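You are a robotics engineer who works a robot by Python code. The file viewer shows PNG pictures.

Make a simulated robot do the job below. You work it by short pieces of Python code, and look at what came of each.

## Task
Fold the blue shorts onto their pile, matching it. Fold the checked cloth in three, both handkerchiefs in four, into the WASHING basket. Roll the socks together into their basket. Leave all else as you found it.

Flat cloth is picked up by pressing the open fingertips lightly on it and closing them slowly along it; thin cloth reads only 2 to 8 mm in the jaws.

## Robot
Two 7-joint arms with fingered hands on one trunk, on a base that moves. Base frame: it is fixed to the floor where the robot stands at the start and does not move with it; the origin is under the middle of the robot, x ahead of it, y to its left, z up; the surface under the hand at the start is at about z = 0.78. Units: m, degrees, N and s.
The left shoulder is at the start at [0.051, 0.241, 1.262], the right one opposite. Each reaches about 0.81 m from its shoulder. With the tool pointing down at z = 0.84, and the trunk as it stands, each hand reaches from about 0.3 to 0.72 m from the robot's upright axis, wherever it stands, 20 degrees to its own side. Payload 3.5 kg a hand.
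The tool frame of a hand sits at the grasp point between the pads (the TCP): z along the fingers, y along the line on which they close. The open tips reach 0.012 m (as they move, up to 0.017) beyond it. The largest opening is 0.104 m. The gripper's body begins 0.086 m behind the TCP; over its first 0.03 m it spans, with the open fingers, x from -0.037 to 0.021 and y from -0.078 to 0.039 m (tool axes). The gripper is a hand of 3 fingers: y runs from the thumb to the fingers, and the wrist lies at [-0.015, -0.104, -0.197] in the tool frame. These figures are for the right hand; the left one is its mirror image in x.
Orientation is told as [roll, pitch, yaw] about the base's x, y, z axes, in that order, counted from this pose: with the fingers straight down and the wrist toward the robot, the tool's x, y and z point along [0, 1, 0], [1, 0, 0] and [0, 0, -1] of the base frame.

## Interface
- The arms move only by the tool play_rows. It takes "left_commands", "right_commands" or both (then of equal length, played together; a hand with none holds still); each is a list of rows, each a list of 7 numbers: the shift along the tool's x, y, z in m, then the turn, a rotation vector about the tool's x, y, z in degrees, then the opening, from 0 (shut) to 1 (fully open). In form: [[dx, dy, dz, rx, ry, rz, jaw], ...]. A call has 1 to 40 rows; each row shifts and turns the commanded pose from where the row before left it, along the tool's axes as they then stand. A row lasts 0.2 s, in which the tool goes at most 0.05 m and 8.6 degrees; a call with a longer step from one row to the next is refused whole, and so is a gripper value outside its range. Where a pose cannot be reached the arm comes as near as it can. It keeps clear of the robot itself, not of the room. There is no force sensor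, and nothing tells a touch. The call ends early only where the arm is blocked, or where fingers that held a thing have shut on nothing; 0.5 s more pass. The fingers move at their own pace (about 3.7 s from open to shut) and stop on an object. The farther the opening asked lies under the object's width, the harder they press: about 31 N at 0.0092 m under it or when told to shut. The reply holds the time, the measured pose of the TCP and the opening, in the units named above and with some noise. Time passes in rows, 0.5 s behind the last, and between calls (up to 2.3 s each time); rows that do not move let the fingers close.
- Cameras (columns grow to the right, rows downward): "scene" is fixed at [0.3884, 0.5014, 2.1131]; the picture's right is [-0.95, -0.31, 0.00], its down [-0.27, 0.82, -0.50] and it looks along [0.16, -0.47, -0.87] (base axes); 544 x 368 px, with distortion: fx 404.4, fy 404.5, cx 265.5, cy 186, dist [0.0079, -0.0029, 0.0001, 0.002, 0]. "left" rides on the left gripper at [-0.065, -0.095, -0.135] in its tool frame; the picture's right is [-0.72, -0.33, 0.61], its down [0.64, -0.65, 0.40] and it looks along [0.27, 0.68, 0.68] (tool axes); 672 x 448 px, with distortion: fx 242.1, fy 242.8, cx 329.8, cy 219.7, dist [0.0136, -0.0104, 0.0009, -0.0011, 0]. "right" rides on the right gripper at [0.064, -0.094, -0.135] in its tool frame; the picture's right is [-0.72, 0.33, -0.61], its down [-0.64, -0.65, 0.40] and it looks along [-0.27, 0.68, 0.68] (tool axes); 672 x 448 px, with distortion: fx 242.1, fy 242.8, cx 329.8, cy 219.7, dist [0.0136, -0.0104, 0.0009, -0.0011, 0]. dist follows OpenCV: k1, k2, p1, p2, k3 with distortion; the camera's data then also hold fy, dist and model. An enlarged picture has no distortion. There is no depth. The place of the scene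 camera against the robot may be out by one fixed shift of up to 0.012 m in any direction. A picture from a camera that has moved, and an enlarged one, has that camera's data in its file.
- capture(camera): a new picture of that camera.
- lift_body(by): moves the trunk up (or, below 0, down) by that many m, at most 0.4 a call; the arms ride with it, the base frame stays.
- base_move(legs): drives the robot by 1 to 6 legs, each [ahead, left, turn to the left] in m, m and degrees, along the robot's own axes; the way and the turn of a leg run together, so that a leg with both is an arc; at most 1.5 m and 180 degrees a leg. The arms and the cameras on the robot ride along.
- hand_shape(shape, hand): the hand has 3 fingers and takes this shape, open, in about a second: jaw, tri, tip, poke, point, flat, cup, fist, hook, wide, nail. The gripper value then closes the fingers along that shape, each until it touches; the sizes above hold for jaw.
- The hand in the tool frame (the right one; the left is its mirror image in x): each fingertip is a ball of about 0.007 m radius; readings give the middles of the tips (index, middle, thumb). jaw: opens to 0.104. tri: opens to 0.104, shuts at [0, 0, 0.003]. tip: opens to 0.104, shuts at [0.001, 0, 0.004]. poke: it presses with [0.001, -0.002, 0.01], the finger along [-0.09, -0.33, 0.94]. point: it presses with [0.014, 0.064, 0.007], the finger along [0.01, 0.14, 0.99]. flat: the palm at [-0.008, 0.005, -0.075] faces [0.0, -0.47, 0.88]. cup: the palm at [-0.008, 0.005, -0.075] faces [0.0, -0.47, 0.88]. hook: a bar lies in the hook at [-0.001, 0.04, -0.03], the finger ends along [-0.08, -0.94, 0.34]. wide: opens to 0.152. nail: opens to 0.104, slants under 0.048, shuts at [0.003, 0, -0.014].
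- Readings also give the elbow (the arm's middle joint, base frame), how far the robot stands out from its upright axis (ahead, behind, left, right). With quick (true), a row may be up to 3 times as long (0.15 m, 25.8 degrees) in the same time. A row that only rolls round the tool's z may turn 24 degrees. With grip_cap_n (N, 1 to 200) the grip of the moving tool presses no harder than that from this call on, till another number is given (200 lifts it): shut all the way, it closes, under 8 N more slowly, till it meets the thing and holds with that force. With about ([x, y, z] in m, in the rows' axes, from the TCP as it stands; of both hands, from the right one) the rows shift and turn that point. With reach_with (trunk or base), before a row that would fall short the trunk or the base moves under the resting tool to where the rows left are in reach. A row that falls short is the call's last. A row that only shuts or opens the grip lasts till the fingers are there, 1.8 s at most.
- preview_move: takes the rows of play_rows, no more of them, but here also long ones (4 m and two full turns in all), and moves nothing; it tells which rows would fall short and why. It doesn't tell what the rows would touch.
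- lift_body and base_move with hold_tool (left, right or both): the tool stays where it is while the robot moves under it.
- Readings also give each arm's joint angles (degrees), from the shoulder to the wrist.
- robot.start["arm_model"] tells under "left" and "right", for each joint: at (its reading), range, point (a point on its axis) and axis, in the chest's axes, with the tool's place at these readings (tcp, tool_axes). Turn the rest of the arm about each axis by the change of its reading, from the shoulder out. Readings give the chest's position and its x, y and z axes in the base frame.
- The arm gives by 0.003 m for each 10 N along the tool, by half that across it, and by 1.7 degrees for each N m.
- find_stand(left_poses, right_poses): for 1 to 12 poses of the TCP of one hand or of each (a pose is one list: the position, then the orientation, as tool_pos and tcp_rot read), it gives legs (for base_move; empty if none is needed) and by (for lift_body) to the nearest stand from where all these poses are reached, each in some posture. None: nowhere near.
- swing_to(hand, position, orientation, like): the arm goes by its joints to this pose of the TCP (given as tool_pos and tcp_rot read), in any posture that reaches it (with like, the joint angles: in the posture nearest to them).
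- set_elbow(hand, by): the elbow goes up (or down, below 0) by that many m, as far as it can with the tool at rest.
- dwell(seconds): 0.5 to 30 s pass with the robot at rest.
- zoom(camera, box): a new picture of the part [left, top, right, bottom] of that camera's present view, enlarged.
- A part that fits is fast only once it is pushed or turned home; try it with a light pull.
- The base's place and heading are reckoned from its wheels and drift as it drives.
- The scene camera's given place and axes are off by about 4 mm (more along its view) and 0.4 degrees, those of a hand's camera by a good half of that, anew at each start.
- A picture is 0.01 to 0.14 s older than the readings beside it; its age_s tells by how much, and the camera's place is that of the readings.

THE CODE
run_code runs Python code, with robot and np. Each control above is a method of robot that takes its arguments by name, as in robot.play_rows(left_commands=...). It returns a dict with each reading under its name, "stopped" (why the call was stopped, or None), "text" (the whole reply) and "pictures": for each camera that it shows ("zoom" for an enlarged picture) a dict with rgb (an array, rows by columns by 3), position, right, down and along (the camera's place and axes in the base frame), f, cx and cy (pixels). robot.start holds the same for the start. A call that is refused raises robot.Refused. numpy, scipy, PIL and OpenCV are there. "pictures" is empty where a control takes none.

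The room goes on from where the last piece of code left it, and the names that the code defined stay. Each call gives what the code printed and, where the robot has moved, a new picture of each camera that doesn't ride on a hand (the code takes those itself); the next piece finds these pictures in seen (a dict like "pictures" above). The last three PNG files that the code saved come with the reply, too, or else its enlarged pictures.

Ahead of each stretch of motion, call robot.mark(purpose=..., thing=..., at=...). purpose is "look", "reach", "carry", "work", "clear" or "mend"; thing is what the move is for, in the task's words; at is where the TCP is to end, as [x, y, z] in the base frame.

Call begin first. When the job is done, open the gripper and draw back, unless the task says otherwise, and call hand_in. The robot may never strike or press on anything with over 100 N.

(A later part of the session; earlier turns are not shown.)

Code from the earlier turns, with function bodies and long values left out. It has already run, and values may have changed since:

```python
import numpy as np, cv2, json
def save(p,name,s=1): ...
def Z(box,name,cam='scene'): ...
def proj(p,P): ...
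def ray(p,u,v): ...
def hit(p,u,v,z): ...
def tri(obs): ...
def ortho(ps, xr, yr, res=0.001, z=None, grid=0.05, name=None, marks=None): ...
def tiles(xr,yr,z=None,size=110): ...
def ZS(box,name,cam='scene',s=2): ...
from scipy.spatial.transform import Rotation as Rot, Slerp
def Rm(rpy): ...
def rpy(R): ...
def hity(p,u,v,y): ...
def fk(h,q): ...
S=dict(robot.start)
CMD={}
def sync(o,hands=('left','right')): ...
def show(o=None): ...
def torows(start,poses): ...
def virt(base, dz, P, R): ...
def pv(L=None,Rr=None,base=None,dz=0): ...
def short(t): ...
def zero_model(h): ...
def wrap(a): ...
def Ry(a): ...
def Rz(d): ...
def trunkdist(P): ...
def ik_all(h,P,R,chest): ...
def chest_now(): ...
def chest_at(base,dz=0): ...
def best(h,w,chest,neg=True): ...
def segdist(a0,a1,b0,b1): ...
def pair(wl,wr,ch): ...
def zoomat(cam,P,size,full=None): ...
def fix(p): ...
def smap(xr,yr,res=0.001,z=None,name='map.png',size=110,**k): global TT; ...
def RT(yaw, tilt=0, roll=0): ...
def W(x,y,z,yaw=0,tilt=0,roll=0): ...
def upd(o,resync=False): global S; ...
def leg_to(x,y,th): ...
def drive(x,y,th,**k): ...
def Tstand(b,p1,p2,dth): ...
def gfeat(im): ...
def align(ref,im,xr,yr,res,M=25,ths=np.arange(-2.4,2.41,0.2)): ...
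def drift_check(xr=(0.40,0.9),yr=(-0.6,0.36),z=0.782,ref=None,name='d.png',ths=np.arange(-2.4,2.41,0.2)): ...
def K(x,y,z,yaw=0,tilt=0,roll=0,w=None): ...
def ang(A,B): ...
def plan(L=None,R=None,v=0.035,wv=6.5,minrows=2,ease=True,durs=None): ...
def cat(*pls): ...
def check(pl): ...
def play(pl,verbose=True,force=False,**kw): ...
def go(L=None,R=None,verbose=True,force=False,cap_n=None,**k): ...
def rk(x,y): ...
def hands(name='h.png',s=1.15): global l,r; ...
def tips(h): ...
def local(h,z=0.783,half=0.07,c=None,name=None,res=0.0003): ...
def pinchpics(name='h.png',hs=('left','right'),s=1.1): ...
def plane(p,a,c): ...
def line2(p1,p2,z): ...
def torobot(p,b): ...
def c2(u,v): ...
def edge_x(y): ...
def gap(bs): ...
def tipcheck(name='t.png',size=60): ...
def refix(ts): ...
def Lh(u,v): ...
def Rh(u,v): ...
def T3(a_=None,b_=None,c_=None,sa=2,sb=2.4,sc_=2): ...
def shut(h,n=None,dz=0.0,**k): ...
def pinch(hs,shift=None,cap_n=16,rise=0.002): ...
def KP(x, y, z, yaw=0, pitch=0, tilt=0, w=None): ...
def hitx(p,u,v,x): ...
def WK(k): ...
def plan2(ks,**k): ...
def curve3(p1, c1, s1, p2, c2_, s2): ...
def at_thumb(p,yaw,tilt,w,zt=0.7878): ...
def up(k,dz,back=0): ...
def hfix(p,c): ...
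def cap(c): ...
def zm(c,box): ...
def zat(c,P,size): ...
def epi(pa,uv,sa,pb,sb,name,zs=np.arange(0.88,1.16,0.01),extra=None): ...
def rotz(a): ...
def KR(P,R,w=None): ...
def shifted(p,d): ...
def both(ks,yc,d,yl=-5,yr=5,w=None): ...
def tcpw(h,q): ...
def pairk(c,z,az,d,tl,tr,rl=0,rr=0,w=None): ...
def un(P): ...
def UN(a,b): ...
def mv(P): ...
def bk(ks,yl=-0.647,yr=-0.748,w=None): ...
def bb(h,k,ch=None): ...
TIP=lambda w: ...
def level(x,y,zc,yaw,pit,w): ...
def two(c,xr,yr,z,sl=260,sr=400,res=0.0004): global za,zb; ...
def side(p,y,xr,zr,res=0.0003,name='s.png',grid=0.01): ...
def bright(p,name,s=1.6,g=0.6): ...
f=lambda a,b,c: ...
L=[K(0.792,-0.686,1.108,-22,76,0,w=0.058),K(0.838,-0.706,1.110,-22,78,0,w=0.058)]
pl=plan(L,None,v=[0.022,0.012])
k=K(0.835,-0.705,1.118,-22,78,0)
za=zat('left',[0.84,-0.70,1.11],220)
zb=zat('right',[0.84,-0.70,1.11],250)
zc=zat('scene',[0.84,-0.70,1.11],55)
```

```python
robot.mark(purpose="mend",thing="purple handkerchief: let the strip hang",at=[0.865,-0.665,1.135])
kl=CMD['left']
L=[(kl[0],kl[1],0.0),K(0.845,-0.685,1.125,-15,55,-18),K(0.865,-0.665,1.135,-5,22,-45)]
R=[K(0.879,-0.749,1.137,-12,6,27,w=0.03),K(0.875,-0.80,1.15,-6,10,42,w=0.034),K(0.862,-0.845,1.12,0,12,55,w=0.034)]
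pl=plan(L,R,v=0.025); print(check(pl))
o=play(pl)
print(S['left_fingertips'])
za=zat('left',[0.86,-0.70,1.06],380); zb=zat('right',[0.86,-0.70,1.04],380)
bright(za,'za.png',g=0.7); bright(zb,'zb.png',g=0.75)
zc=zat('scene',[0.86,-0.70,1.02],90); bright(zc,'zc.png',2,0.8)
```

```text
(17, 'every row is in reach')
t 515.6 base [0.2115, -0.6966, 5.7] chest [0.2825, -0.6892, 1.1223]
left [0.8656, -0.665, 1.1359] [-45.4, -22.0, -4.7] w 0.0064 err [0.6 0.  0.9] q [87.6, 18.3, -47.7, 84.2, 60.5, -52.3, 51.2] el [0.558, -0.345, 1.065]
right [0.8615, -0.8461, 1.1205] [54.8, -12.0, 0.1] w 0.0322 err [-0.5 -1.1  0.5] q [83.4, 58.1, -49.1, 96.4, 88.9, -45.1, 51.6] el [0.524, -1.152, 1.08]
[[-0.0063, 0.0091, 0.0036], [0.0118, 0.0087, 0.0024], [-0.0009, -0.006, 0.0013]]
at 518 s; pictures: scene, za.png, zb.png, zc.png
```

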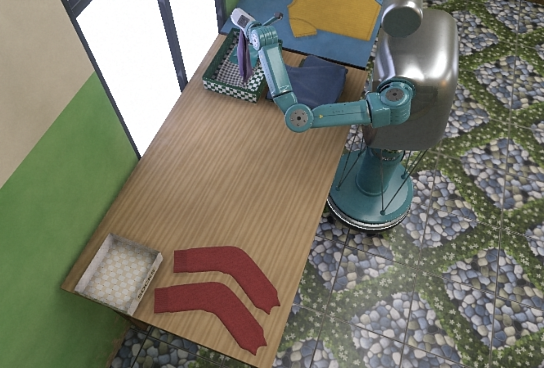

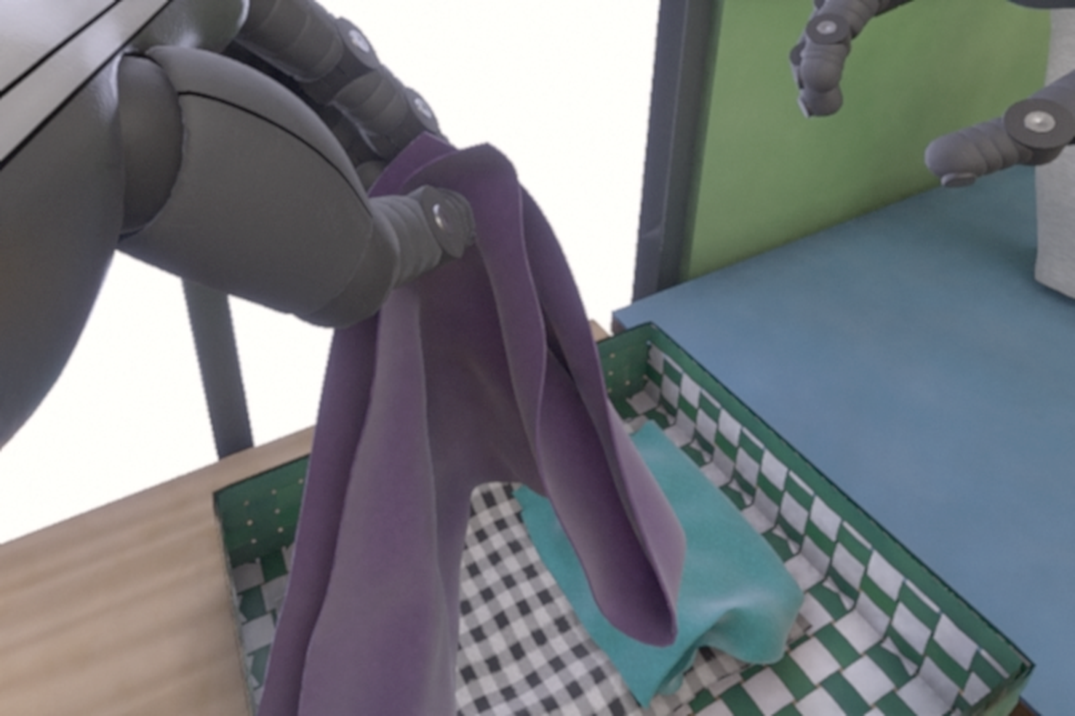

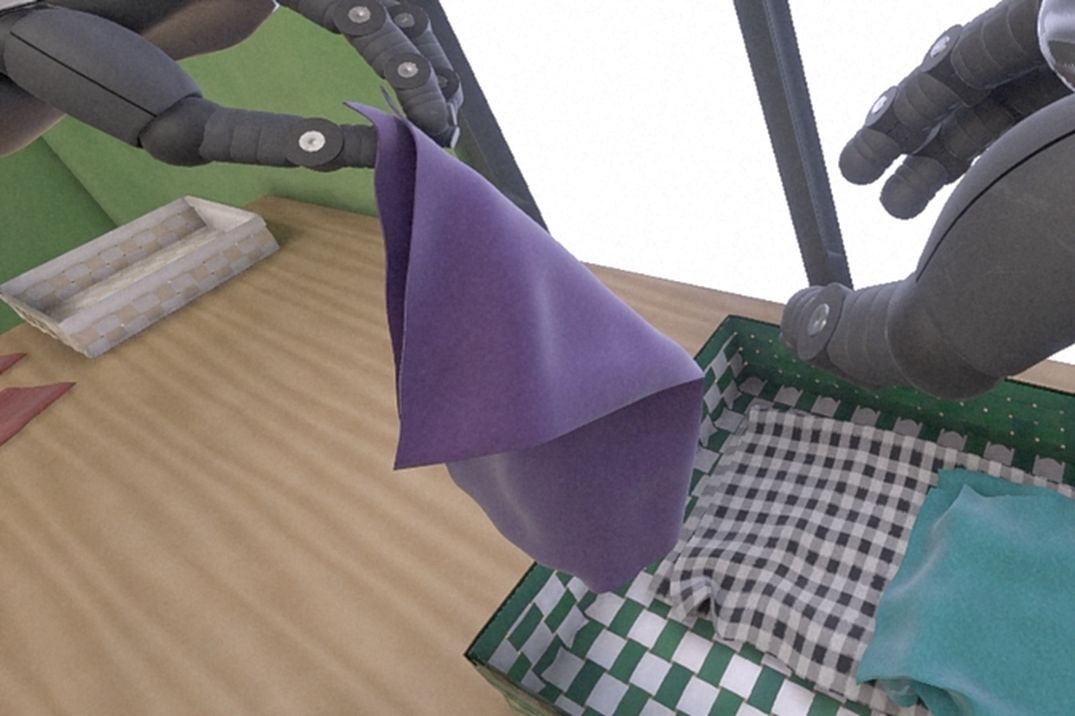

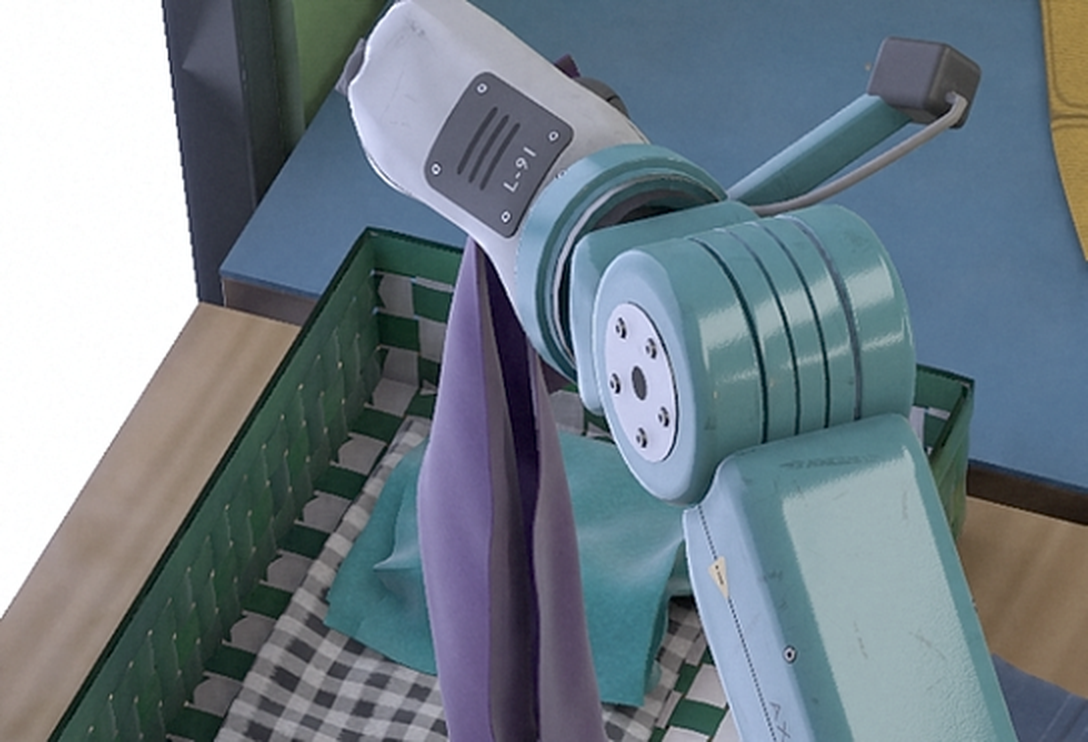

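```python
print('fold end',f((673,643),(395,469),None),f((660,643),(395,469),None))
print('fold'); print(curve3(zb,[(450,462),(530,447),(620,408),(700,378)],1.6,za,[(673,643),(640,638),(605,615),(580,560),(550,500),(520,485),(480,485)],1.6))
print('fold alt'); print(curve3(zb,[(450,462),(530,447),(620,408),(700,378)],1.6,za,[(673,643),(680,600),(686,545),(660,490),(610,405)],1.6))
print('end edge outer'); print(curve3(zb,[(398,430),(402,360),(408,270),(414,170)],1.6,za,[(675,640),(672,600),(640,540),(618,470),(605,395),(585,310),(550,230),(520,185)],1.6))
za2=zat('left',[0.83,-0.70,1.02],150); zb2=zat('right',[0.83,-0.70,1.02],170)
bright(za2,'za.png',g=0.7); bright(zb2,'zb.png',g=0.7)
```

```text
fold end (array([ 0.7995, -0.6909,  1.0479]), array([2.1, 2.1])) (array([ 0.8006, -0.6889,  1.0465]), array([1.5, 1.5]))
fold
[[ 0.8154 -0.6883  1.0311  0.0311]
 [ 0.8355 -0.6981  1.0152  0.0848]
 [ 0.8685 -0.7081  0.9994  0.0322]
 [ 0.9116 -0.706   0.9615  3.6271]]
fold alt
[[ 0.8095 -0.7069  1.0471  0.0121]
 [ 0.826  -0.7203  1.0369  0.017 ]
 [ 0.8535 -0.733   1.0268  0.0071]
 [ 0.8806 -0.7465  1.0137  1.1771]]
end edge outer
[[ 0.8076 -0.6926  1.0605  0.0869]
 [ 0.8199 -0.6914  1.0795  0.1258]
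 [ 0.8341 -0.6935  1.1058  0.0858]
 [ 0.8527 -0.6899  1.1325  0.0322]]
at 521 s; pictures: za.png, zb.png
```

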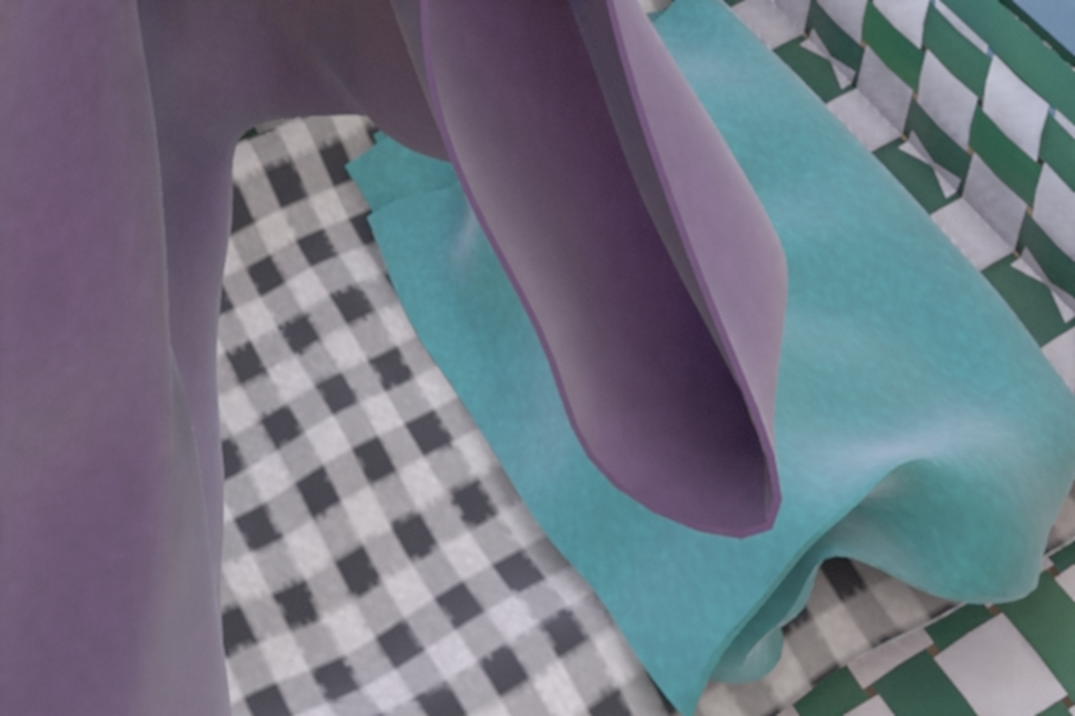

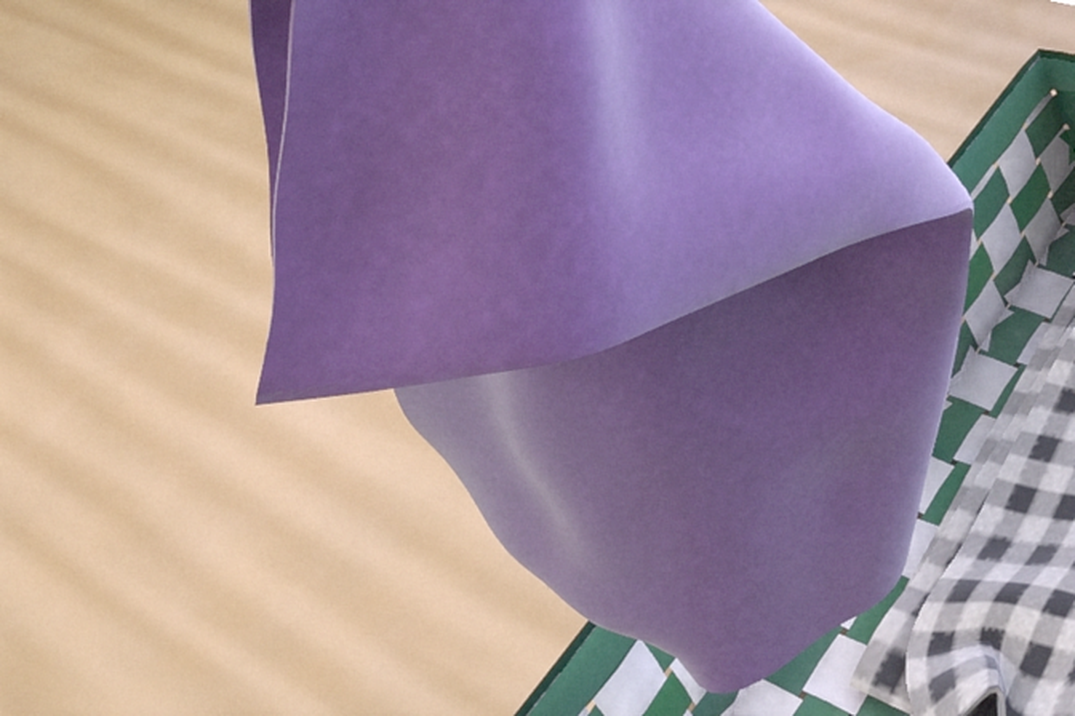

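```python
import warnings; warnings.filterwarnings('ignore')
for yaw in (-35,-48,-60):
    for rr in (65,78,90):
        print(yaw,rr,[bb('right',K(x,y,1.052,yaw,0,rr)) for x,y in ((0.775,-0.75),(0.833,-0.70))])
for yaw in (15,25,35): print('L',yaw,bb('left',K(0.8656,-0.665,1.136,yaw,22,-45)))
def parts(h,k):
    s=1 if h=='right' else -1
    return (k[0]+k[1]@[-0.015*s,-0.104,-0.197]).round(3),(k[0]+k[1]@[0.064*s,-0.094,-0.135]).round(3)
print(parts('right',K(0.833,-0.70,1.052,-45,0,78)),parts('left',K(0.8656,-0.665,1.136,20,22,-45)))
```

```text
-35 65 [(7.9, [107, 51, -95, 136, 21, -75, 162]), (24.6, [89, 37, -75, 119, 19, -76, 146])]
-35 78 [(6.6, [138, 37, -140, 137, 0, -72, -151]), (22.9, [71, 36, -63, 121, 1, -69, 149])]
-35 90 [(8.5, [125, 40, -136, 136, -16, -81, -146]), (24.5, [52, 29, -47, 120, -15, -58, 146])]
-48 65 [(8.7, [147, 23, -136, 135, 34, -77, -154]), (22.8, [51, 0, -31, 118, -18, -92, 103])]
-48 78 [(7.0, [138, 24, -138, 137, 17, -89, -143]), (24.2, [68, 26, -61, 120, -10, -88, 147])]
-48 90 [(8.8, [127, 26, -136, 135, 1, -100, -139]), (25.7, [50, 18, -48, 118, -29, -72, 145])]
-60 65 [(13.0, [147, 14, -133, 131, 48, -86, -148]), (16.8, [52, -6, -35, 113, -34, -98, 108])]
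-60 78 [(11.2, [139, 13, -135, 133, 34, -99, -136]), (25.4, [50, 3, -43, 115, -36, -90, 126])]
-60 90 [(12.9, [60, 28, -67, 131, -34, -102, 156]), (29.7, [47, 7, -47, 113, -44, -80, 141])]
L 15 (48.1, [115, 25, -90, 95, 41, -49, 110])
L 25 (44.1, [117, 21, -90, 97, 36, -62, 120])
L 35 (38.7, [118, 16, -91, 95, 34, -74, 126])
(array([ 0.621, -0.765,  1.078]), array([ 0.683, -0.717,  1.143])) (array([ 0.678, -0.574,  1.216]), array([ 0.717, -0.666,  1.231]))
at 521 s; pictures: none, as the robot has not moved
```

```python
C0=np.array([0.800,-0.690,1.047])-S['left_tool_pos'] if 'left_tool_pos' in S else np.array([0.800,-0.690,1.047])-np.array([0.8656,-0.665,1.136])
P0=C0+np.array([0.022,0.004,0.005])
for lx,ly in ((0.92,-0.64),(0.95,-0.62),(0.95,-0.66)):
  for lyaw in (20,35):
    kl=K(lx,ly,1.135,lyaw,22,-45); Rz=Rot.from_euler('z',lyaw+5,degrees=True).as_matrix()
    P=kl[0]+Rz@P0; ry=-99+lyaw+5+30
    kr=K(*P,ry,0,75); pre=(P-0.06*kr[1][:,2],kr[1],None)
    print(lx,ly,lyaw,ry,bb('left',kl),bb('right',pre),bb('right',kr), np.linalg.norm(parts('left',kl)[1]-parts('right',kr)[1]).round(3))
```

```text
0.92 -0.64 20 -44 (44.4, [115, 21, -91, 82, 43, -45, 107]) (24.7, [73, 32, -60, 119, 1, -82, 145]) (38.8, [63, 16, -47, 105, -8, -74, 131]) 0.102
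0.92 -0.64 35 -29 (38.2, [116, 15, -91, 83, 35, -64, 120]) (30.8, [78, 44, -63, 113, 16, -53, 141]) (41.6, [69, 28, -51, 102, 12, -54, 128]) 0.102
0.95 -0.62 20 -44 (43.1, [113, 20, -90, 73, 47, -40, 98]) (33.6, [69, 24, -53, 110, -2, -77, 137]) (36.2, [68, 13, -51, 95, -8, -70, 134]) 0.102
0.95 -0.62 35 -29 (37.8, [114, 15, -90, 75, 35, -58, 114]) (39.6, [73, 35, -55, 104, 17, -52, 131]) (45.0, [72, 23, -53, 92, 12, -50, 127]) 0.102
0.95 -0.66 20 -44 (37.1, [114, 14, -91, 70, 46, -41, 102]) (29.7, [71, 33, -55, 114, 3, -75, 141]) (40.9, [65, 18, -46, 100, -5, -68, 130]) 0.102
0.95 -0.66 35 -29 (31.2, [115, 8, -91, 70, 35, -59, 116]) (37.7, [74, 43, -56, 106, 21, -48, 132]) (48.3, [69, 28, -48, 96, 16, -49, 122]) 0.102
at 521 s; pictures: none, as the robot has not moved
```

```python
kl=K(0.935,-0.66,1.14,35,22,-45); Rz=Rot.from_euler('z',40,degrees=True).as_matrix()
P=kl[0]+Rz@P0; kr=K(*P,-29,0,75,w=0.045); pre=(P-0.075*kr[1][:,2],kr[1],kr[2]); print(P,pre[0])
robot.mark(purpose="mend",thing="purple handkerchief: take the fold's end",at=pre[0].round(3).tolist())
pl=plan([kl],[pre],v=0.018); print(check(pl))
o=play(pl)
za=zat('left',P,300); zb=zat('right',P,300)
bright(za,'za.png',g=0.7); bright(zb,'zb.png',g=0.75)
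zc=zat('scene',[0.92,-0.70,1.02],90); bright(zc,'zc.png',2,0.8)
```

```text
[ 0.9151 -0.7041  1.0561] [ 0.88   -0.7675  1.0755]
(8, 'every row is in reach')
t 523.5 base [0.2114, -0.6966, 5.7] chest [0.2823, -0.6892, 1.123]
left [0.9354, -0.6606, 1.1408] [-45.2, -22.2, 35.2] w 0.0064 err [ 0.4 -0.6  0.8] q [92.7, 2.7, -54.6, 75.2, 12.6, -72.7, 92.7] el [0.578, -0.427, 1.088]
right [0.8796, -0.7685, 1.0758] [74.9, 0.1, -29.2] w 0.0432 err [-0.4 -1.   0.3] q [66.2, 43.1, -45.0, 112.6, 23.0, -53.0, 124.9] el [0.546, -1.097, 0.999]
Traceback (most recent call last):
  File "code250", line 8, in <module>
    zc=zat('scene',[0.92,-0.70,1.02],90); bright(zc,'zc.png',2,0.8)
  File "code96", line 10, in zat
    p=zoomat(c,P,size); return None if p is None else hfix(p,c)
                                                      ~~~~^^^^^
  File "code96", line 4, in hfix
    if c=='scene': return fix(p)
                          ~~~^^^
  File "code11", line 6, in fix
    A=Rz(-0.28+DRIFT[2]); t=np.array([0.0087+DRIFT[0],-0.0115+DRIFT[1],0])
TypeError: 'numpy.ndarray' object is not callable
at 526 s; pictures: scene, za.png, zb.png
```

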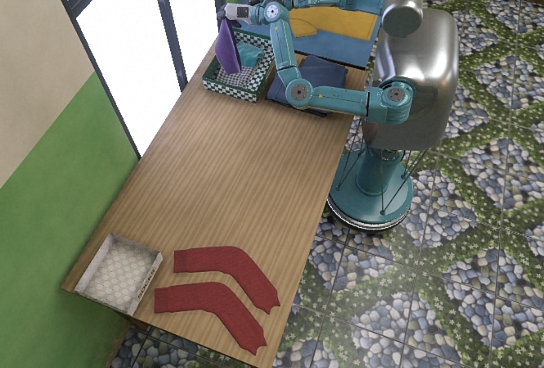

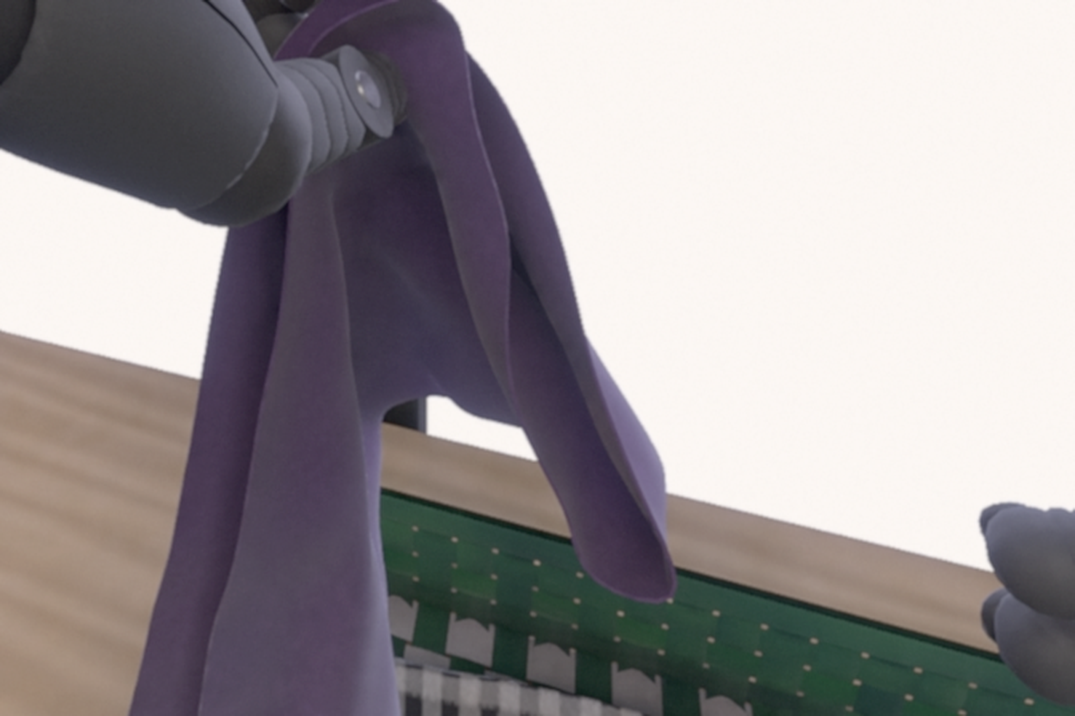

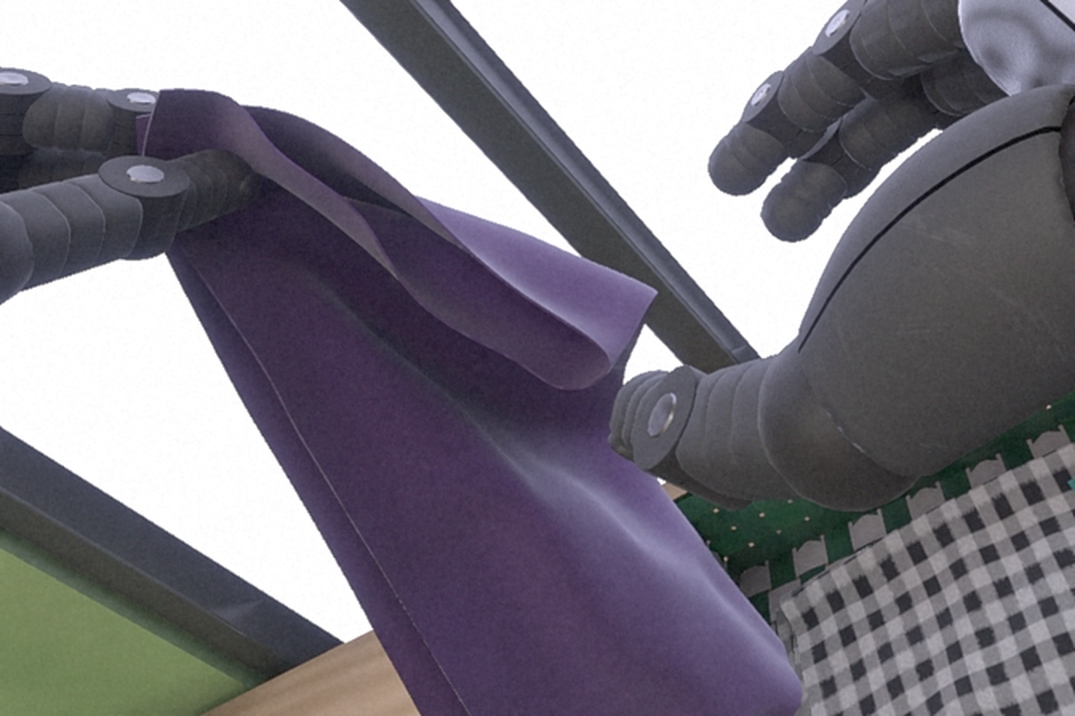

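```python
def Rz(d): a=np.radians(d);c,s=np.cos(a),np.sin(a); return np.array([[c,-s,0],[s,c,0],[0,0,1]])
print('end',f((672,597),(607,372),None),f((655,602),(575,390),None),f((585,572),(525,365),None))
print('knee',f((665,485),(657,291),None))
print('outer'); print(curve3(zb,[(600,345),(550,310),(480,262),(425,205)],1.6,za,[(675,585),(665,540),(640,500),(612,440),(595,380),(580,320),(560,240)],1.6))
print('inner'); print(curve3(zb,[(525,365),(470,335),(410,293)],1.6,za,[(600,585),(575,545),(555,490),(530,440),(512,385),(507,300)],1.6))
zc=zat('scene',[0.92,-0.70,1.02],90); bright(zc,'zc.png',2,0.8)
```

```text
end (array([ 0.902 , -0.7244,  1.0557]), array([1.5, 1.5])) (array([ 0.8958, -0.72  ,  1.0615]), array([2.5, 2.5])) (array([ 0.8977, -0.7101,  1.0688]), array([1.9, 1.9]))
knee (array([ 0.937 , -0.7293,  1.0419]), array([1.6, 1.6]))
outer
[[ 0.9047 -0.7252  1.0599  0.0328]
 [ 0.9123 -0.7178  1.071   0.0157]
 [ 0.9188 -0.7098  1.0889  0.0402]
 [ 0.9293 -0.7039  1.1051  0.0641]]
inner
[[ 0.9056 -0.7065  1.0651  0.0003]
 [ 0.9089 -0.7     1.0784  0.0018]
 [ 0.913  -0.6946  1.0945  0.0673]]
at 528 s; pictures: zc.png
```

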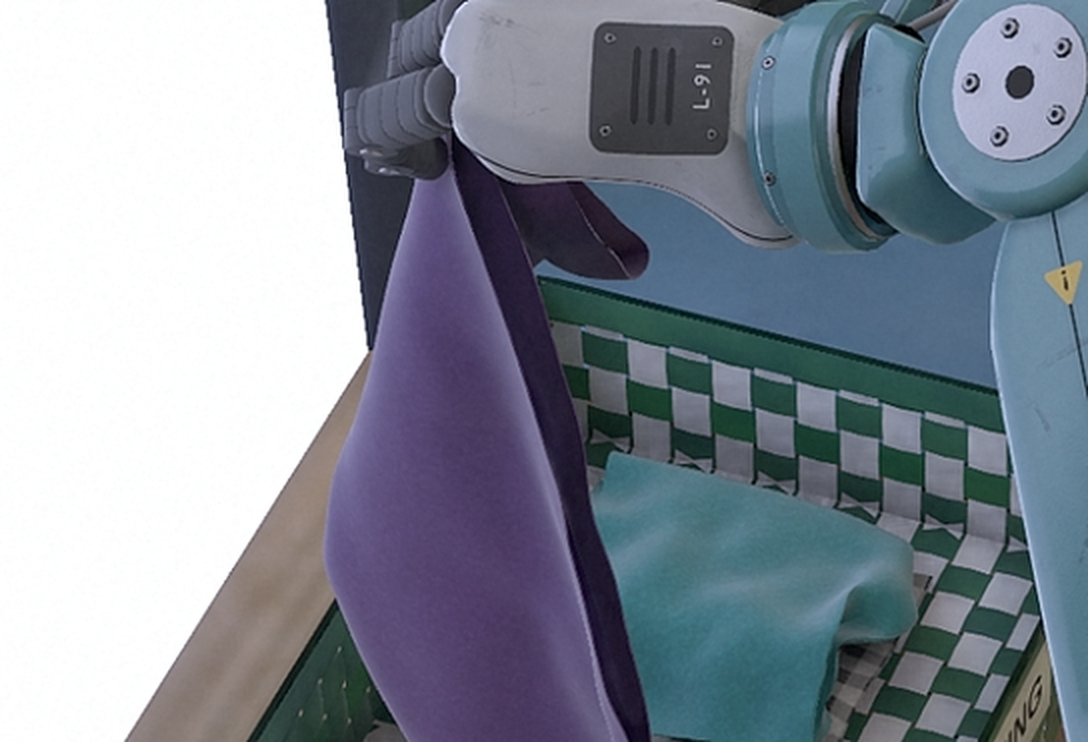

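```python
robot.mark(purpose="mend",thing="purple handkerchief: take the fold's end",at=[0.921,-0.7135,1.059])
R=[K(0.895,-0.745,1.068,-37,6,76,w=0.045),K(0.921,-0.7135,1.059,-38,7,76,w=0.045)]
pl=plan(None,R,v=0.013); print(check(pl))
o=play(pl); print(tips('right'))
za=zat('left',[0.92,-0.71,1.06],200); zb=zat('right',[0.92,-0.71,1.06],220)
bright(za,'za.png',g=0.7); bright(zb,'zb.png',g=0.75)
```

```text
(7, 'every row is in reach')
t 530.3 base [0.2115, -0.6966, 5.7] chest [0.2823, -0.6893, 1.1229]
left [0.9356, -0.6605, 1.1406] [-45.1, -22.1, 35.2] w 0.0064 err [ 0.6 -0.5  0.6] q [92.7, 2.7, -54.6, 75.2, 12.7, -72.7, 92.7] el [0.578, -0.427, 1.088]
right [0.9216, -0.7149, 1.0591] [75.6, -7.2, -37.9] w 0.0435 err [ 0.6 -1.4  0.1] q [66.6, 26.8, -49.5, 101.4, -1.6, -57.7, 129.5] el [0.575, -1.019, 0.973]
[[ 0.947  -0.7282  1.0681]
 [ 0.9467 -0.732   1.0514]
 [ 0.8999 -0.6948  1.0546]]
at 531 s; pictures: scene, za.png, zb.png
```

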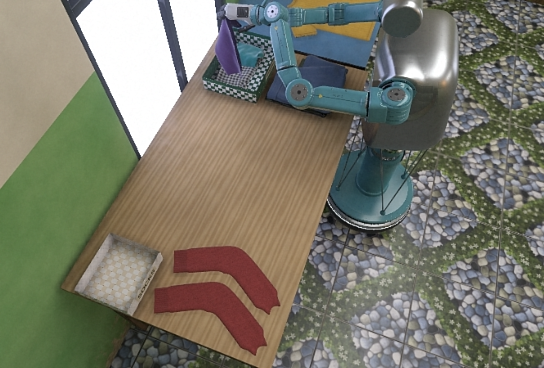

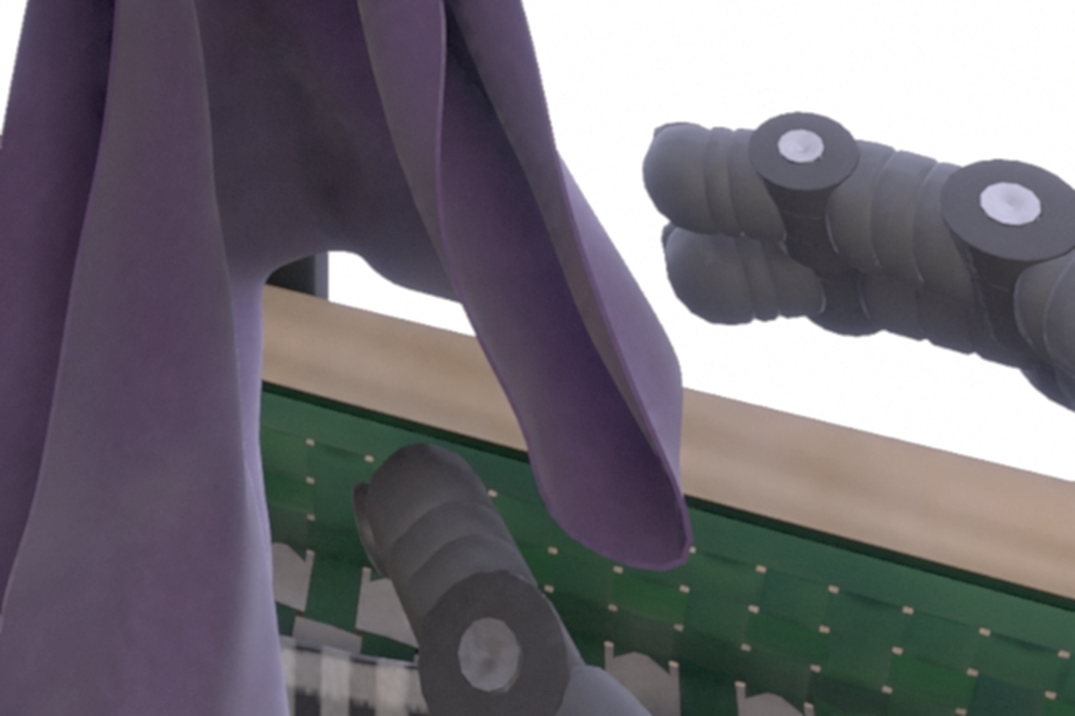

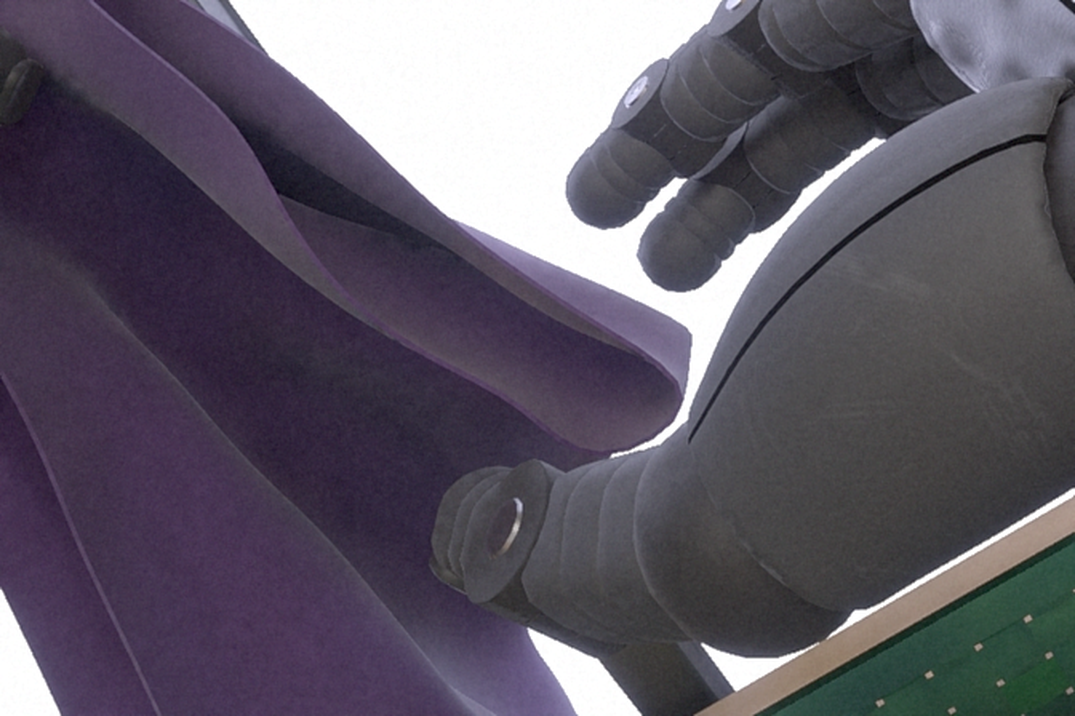

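```python
robot.mark(purpose="mend",thing="purple handkerchief: take the fold's end",at=[0.924,-0.711,1.058])
k=K(0.924,-0.711,1.058,-38,7,76)
o=go(None,[(k[0],k[1],0.0),(k[0],k[1],0.0)],durs=[9,1],ease=False,cap_n=16)
print(S['right_fingertips'])
za=zat('left',[0.92,-0.71,1.06],200); zb=zat('right',[0.92,-0.71,1.06],220)
bright(za,'za.png',g=0.7); bright(zb,'zb.png',g=0.75)
```

```text
t 534.8 base [0.2115, -0.6966, 5.7] chest [0.2823, -0.6893, 1.1229]
left [0.9356, -0.6604, 1.1405] [-45.1, -22.1, 35.2] w 0.0064 err [ 0.6 -0.4  0.5] q [92.7, 2.7, -54.6, 75.2, 12.7, -72.7, 92.7] el [0.578, -0.427, 1.088]
right [0.9238, -0.7126, 1.0581] [75.7, -7.1, -37.9] w 0.0087 err [-0.2 -1.6  0.1] q [66.7, 26.2, -49.6, 100.6, -1.9, -57.3, 129.5] el [0.576, -1.016, 0.973]
[[0.0068, 0.0085, 0.0029], [-0.0107, 0.0062, 0.0015], [0.002, -0.0038, 0.0001]]
at 536 s; pictures: scene, za.png, zb.png
```

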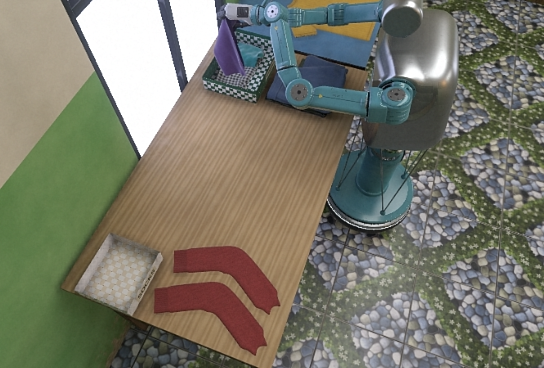

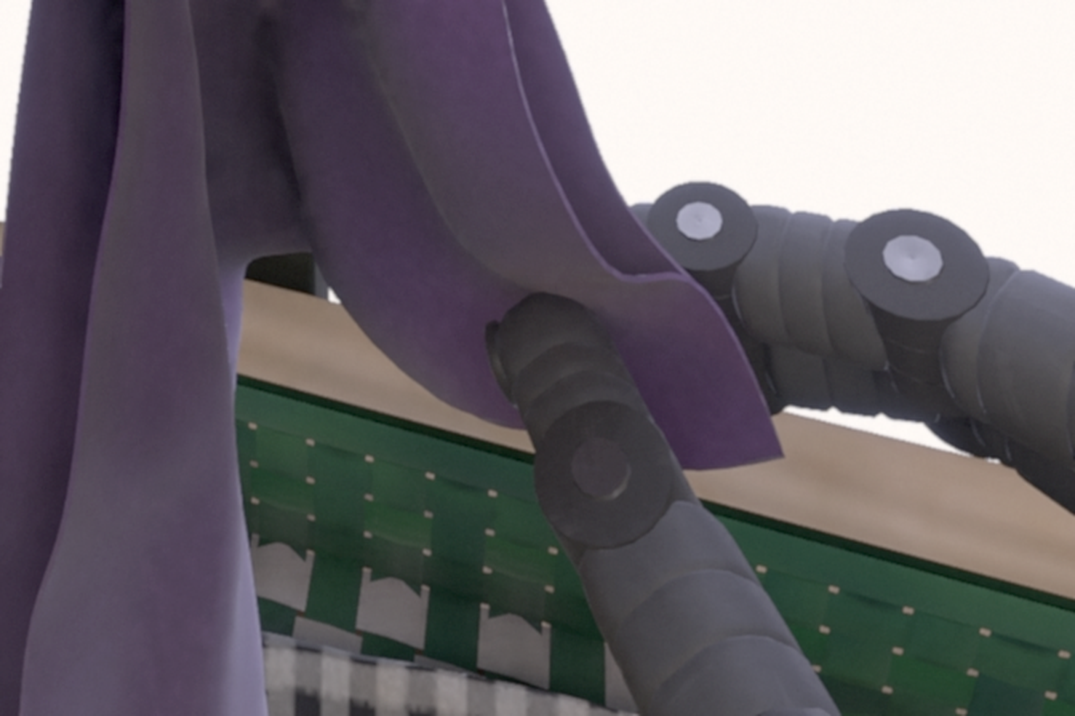

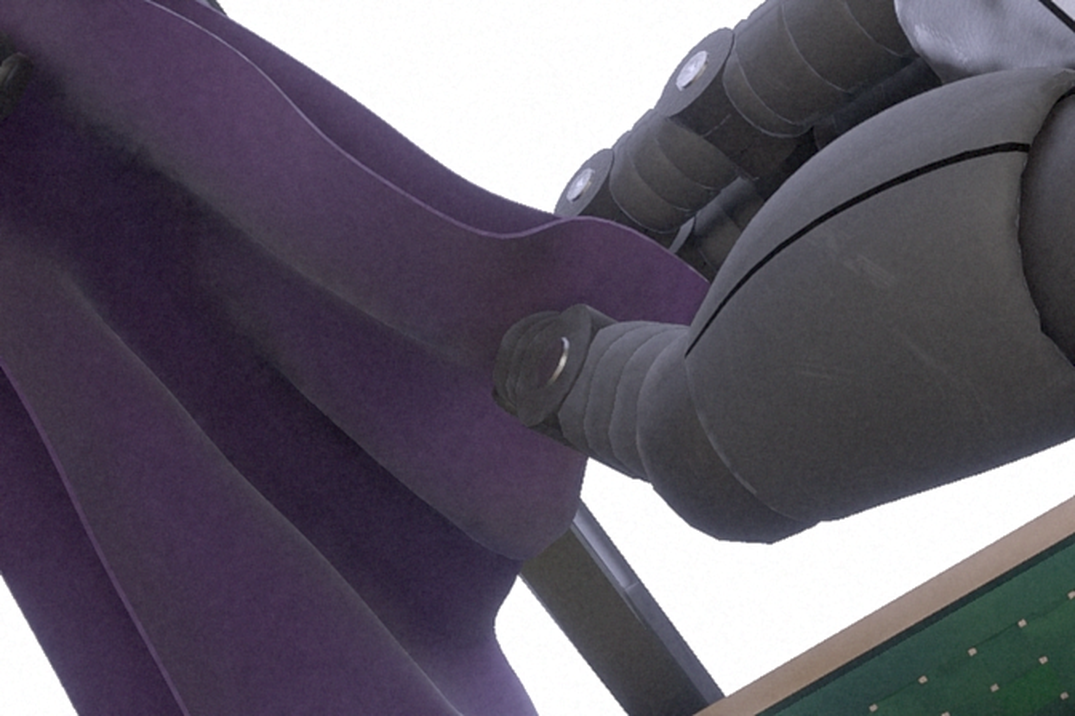

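```python
robot.mark(purpose="mend",thing="purple handkerchief: hang the strip straight",at=[0.865,-0.70,1.075])
L=[K(0.905,-0.650,1.115,16,17,-38),K(0.866,-0.647,1.075,-3,12,-30)]
R=[K(0.899,-0.735,1.069,-18,9,58),K(0.864,-0.745,1.075,0,10,42)]
pl=plan(L,R,v=0.018); print(check(pl),max(np.linalg.norm(a[0]-b[0]) for a,b in zip(pl['left'],pl['right'])))
o=play(pl); print(S['left_fingertips'],S['right_fingertips'])
za=zat('left',[0.86,-0.70,0.96],380); zb=zat('right',[0.86,-0.70,0.96],380)
bright(za,'za.png',g=0.7); bright(zb,'zb.png',g=0.75)
zc=zat('scene',[0.86,-0.70,0.93],90); bright(zc,'zc.png',2,0.8)
```

```text
(9, 'every row is in reach') 0.09802040603874275
t 538.8 base [0.2115, -0.6966, 5.7] chest [0.2827, -0.6893, 1.1222]
left [0.8666, -0.6477, 1.075] [-30.2, -12.3, -2.9] w 0.0064 err [ 0.6 -0.7  0. ] q [89.2, 15.8, -51.1, 82.5, 53.0, -68.0, 53.6] el [0.564, -0.359, 1.071]
right [0.8638, -0.7456, 1.0754] [41.9, -9.9, -0.1] w 0.0029 err [-0.2 -0.6  0.4] q [91.1, 43.9, -61.0, 99.4, 63.0, -55.0, 72.5] el [0.577, -1.093, 1.088]
[[-0.0063, 0.0091, 0.0036], [0.0118, 0.0087, 0.0024], [-0.0009, -0.006, 0.0013]] [[0.0056, 0.0091, 0.0035], [-0.0114, 0.0044, 0.0021], [0.0002, -0.0033, 0.0008]]
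at 541 s; pictures: scene, za.png, zb.png, zc.png
```

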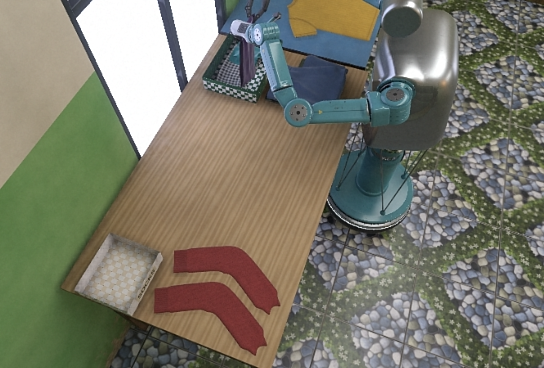

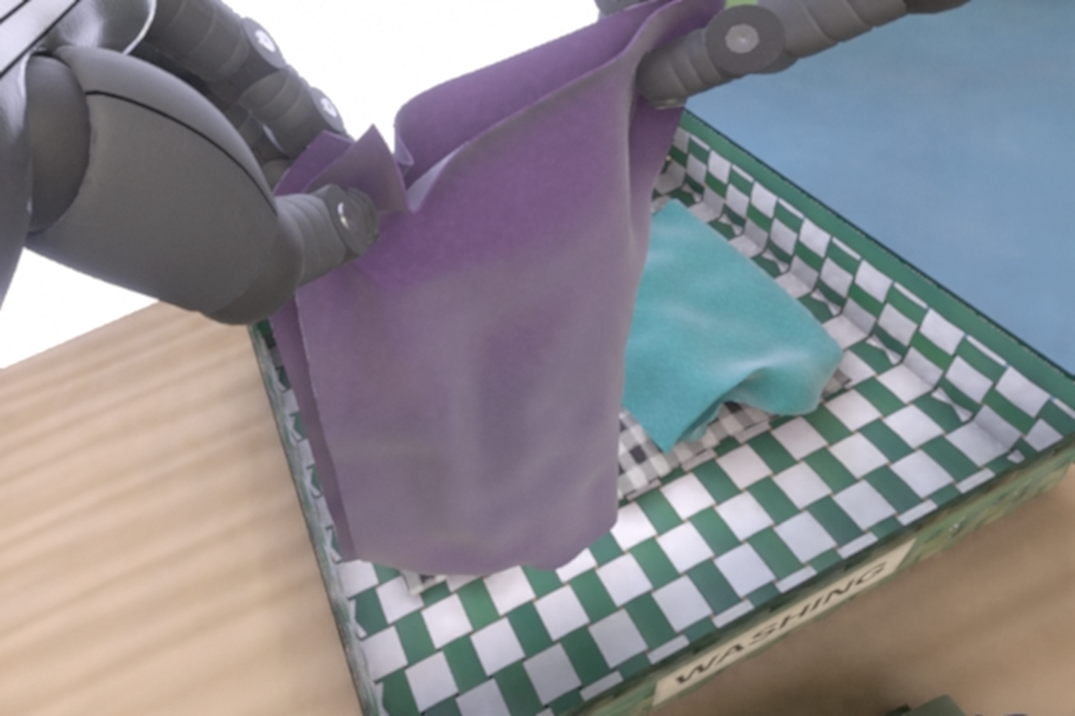

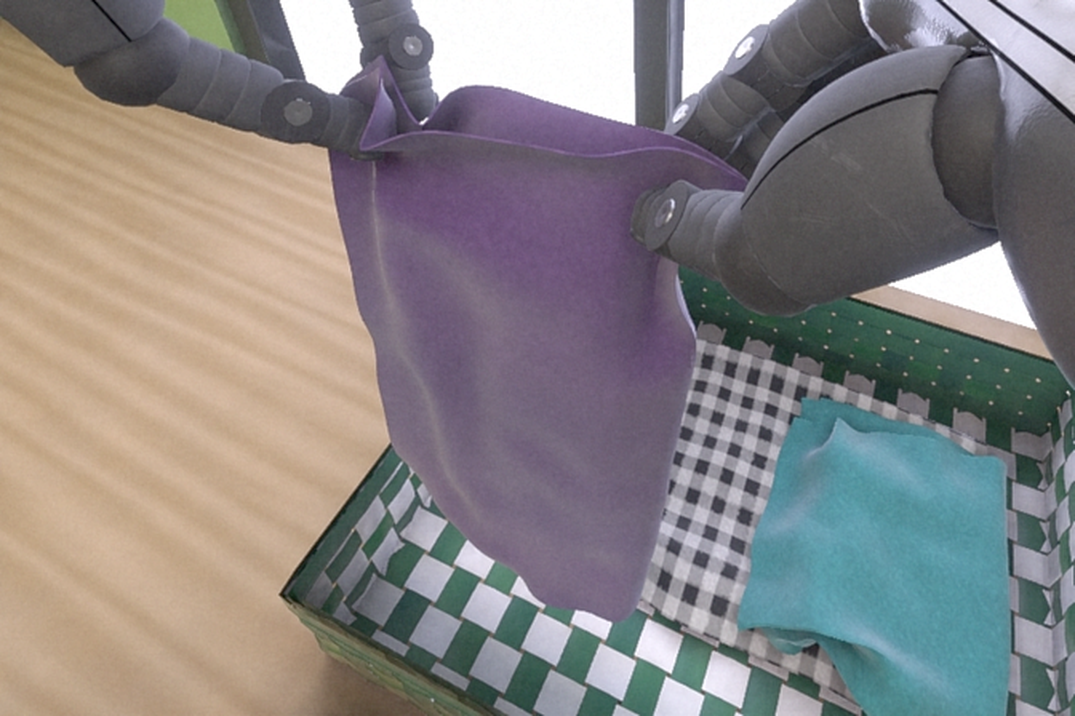

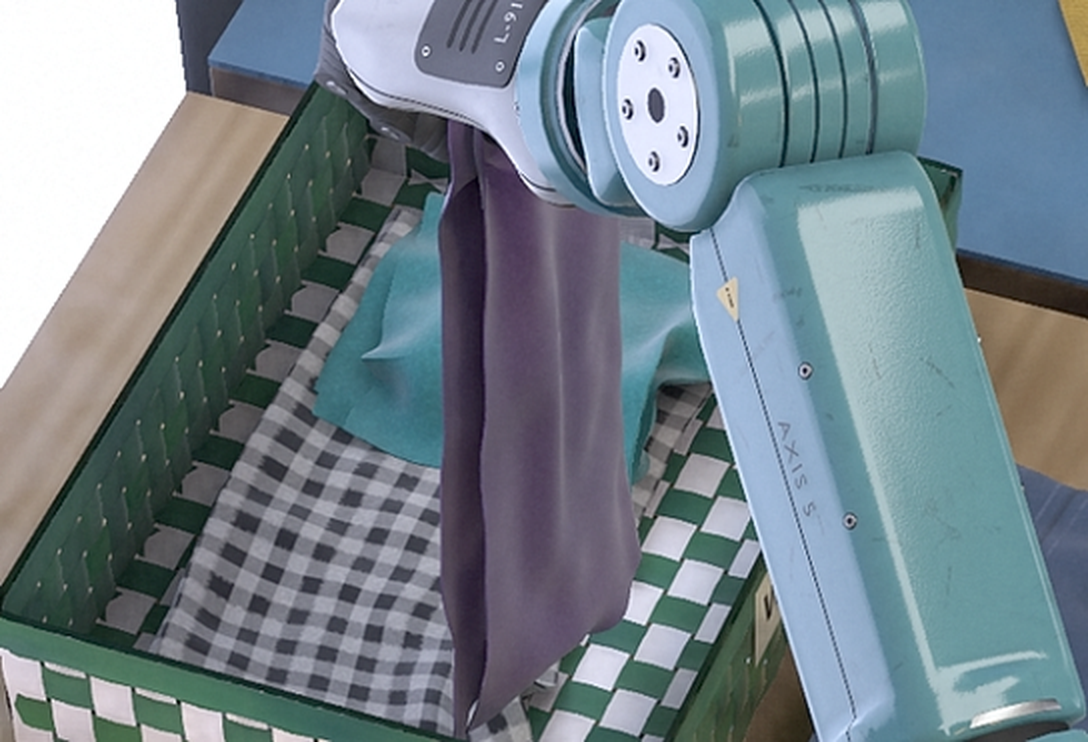

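```python
def bk2(kk,yl=-0.647,yr=-0.748,w=None):
    return [K(x+0.001,yl,z,-3,tl,rl,w=w) for x,z,tl,tr,rl,rr in kk],[K(x-0.001,yr,z,0,tr,rr,w=w) for x,z,tl,tr,rl,rr in kk]
robot.mark(purpose="work",thing="purple handkerchief",at=[1.026,-0.70,0.92])
L,R=bk2([(0.876,1.03,15,13,-28,42),(0.926,0.983,23,19,-24,42),(0.982,0.937,36,30,-18,42),(1.026,0.92,47,41,-12,41)])
pl=plan(L,R,v=0.02); print(check(pl))
o=play(pl); print(S['left_fingertips'],S['right_fingertips'])
hands()
m=smap((0.80,1.08),(-0.84,-0.58),0.0004,0.80,'m.png',size=70,grid=0.02)
z=zat('scene',[0.93,-0.69,0.83],90); save(z,'z.png',2)
```

```text
(14, 'every row is in reach')
t 544.6 base [0.2114, -0.6966, 5.7] chest [0.2822, -0.6893, 1.1229]
left [1.0276, -0.6481, 0.92] [-12.7, -47.1, -2.7] w 0.0043 err [ 0.6 -1.1  0. ] q [75.4, -11.8, -34.8, 26.1, -43.1, -7.4, 78.1] el [0.556, -0.498, 1.01]
right [1.0248, -0.7489, 0.9202] [40.8, -40.9, 0.0] w 0.0029 err [-0.2 -0.9  0.2] q [79.3, 23.7, -75.7, 47.3, 46.5, 7.3, 54.4] el [0.602, -0.995, 1.016]
[[-0.0063, 0.0091, 0.0036], [0.0107, 0.0092, 0.0041], [-0.0024, -0.0045, 0.0008]] [[0.0062, 0.0086, 0.0042], [-0.0114, 0.0044, 0.0021], [0.0002, -0.0033, 0.0008]]
at 545 s; pictures: scene, h.png, m.png, z.png
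```

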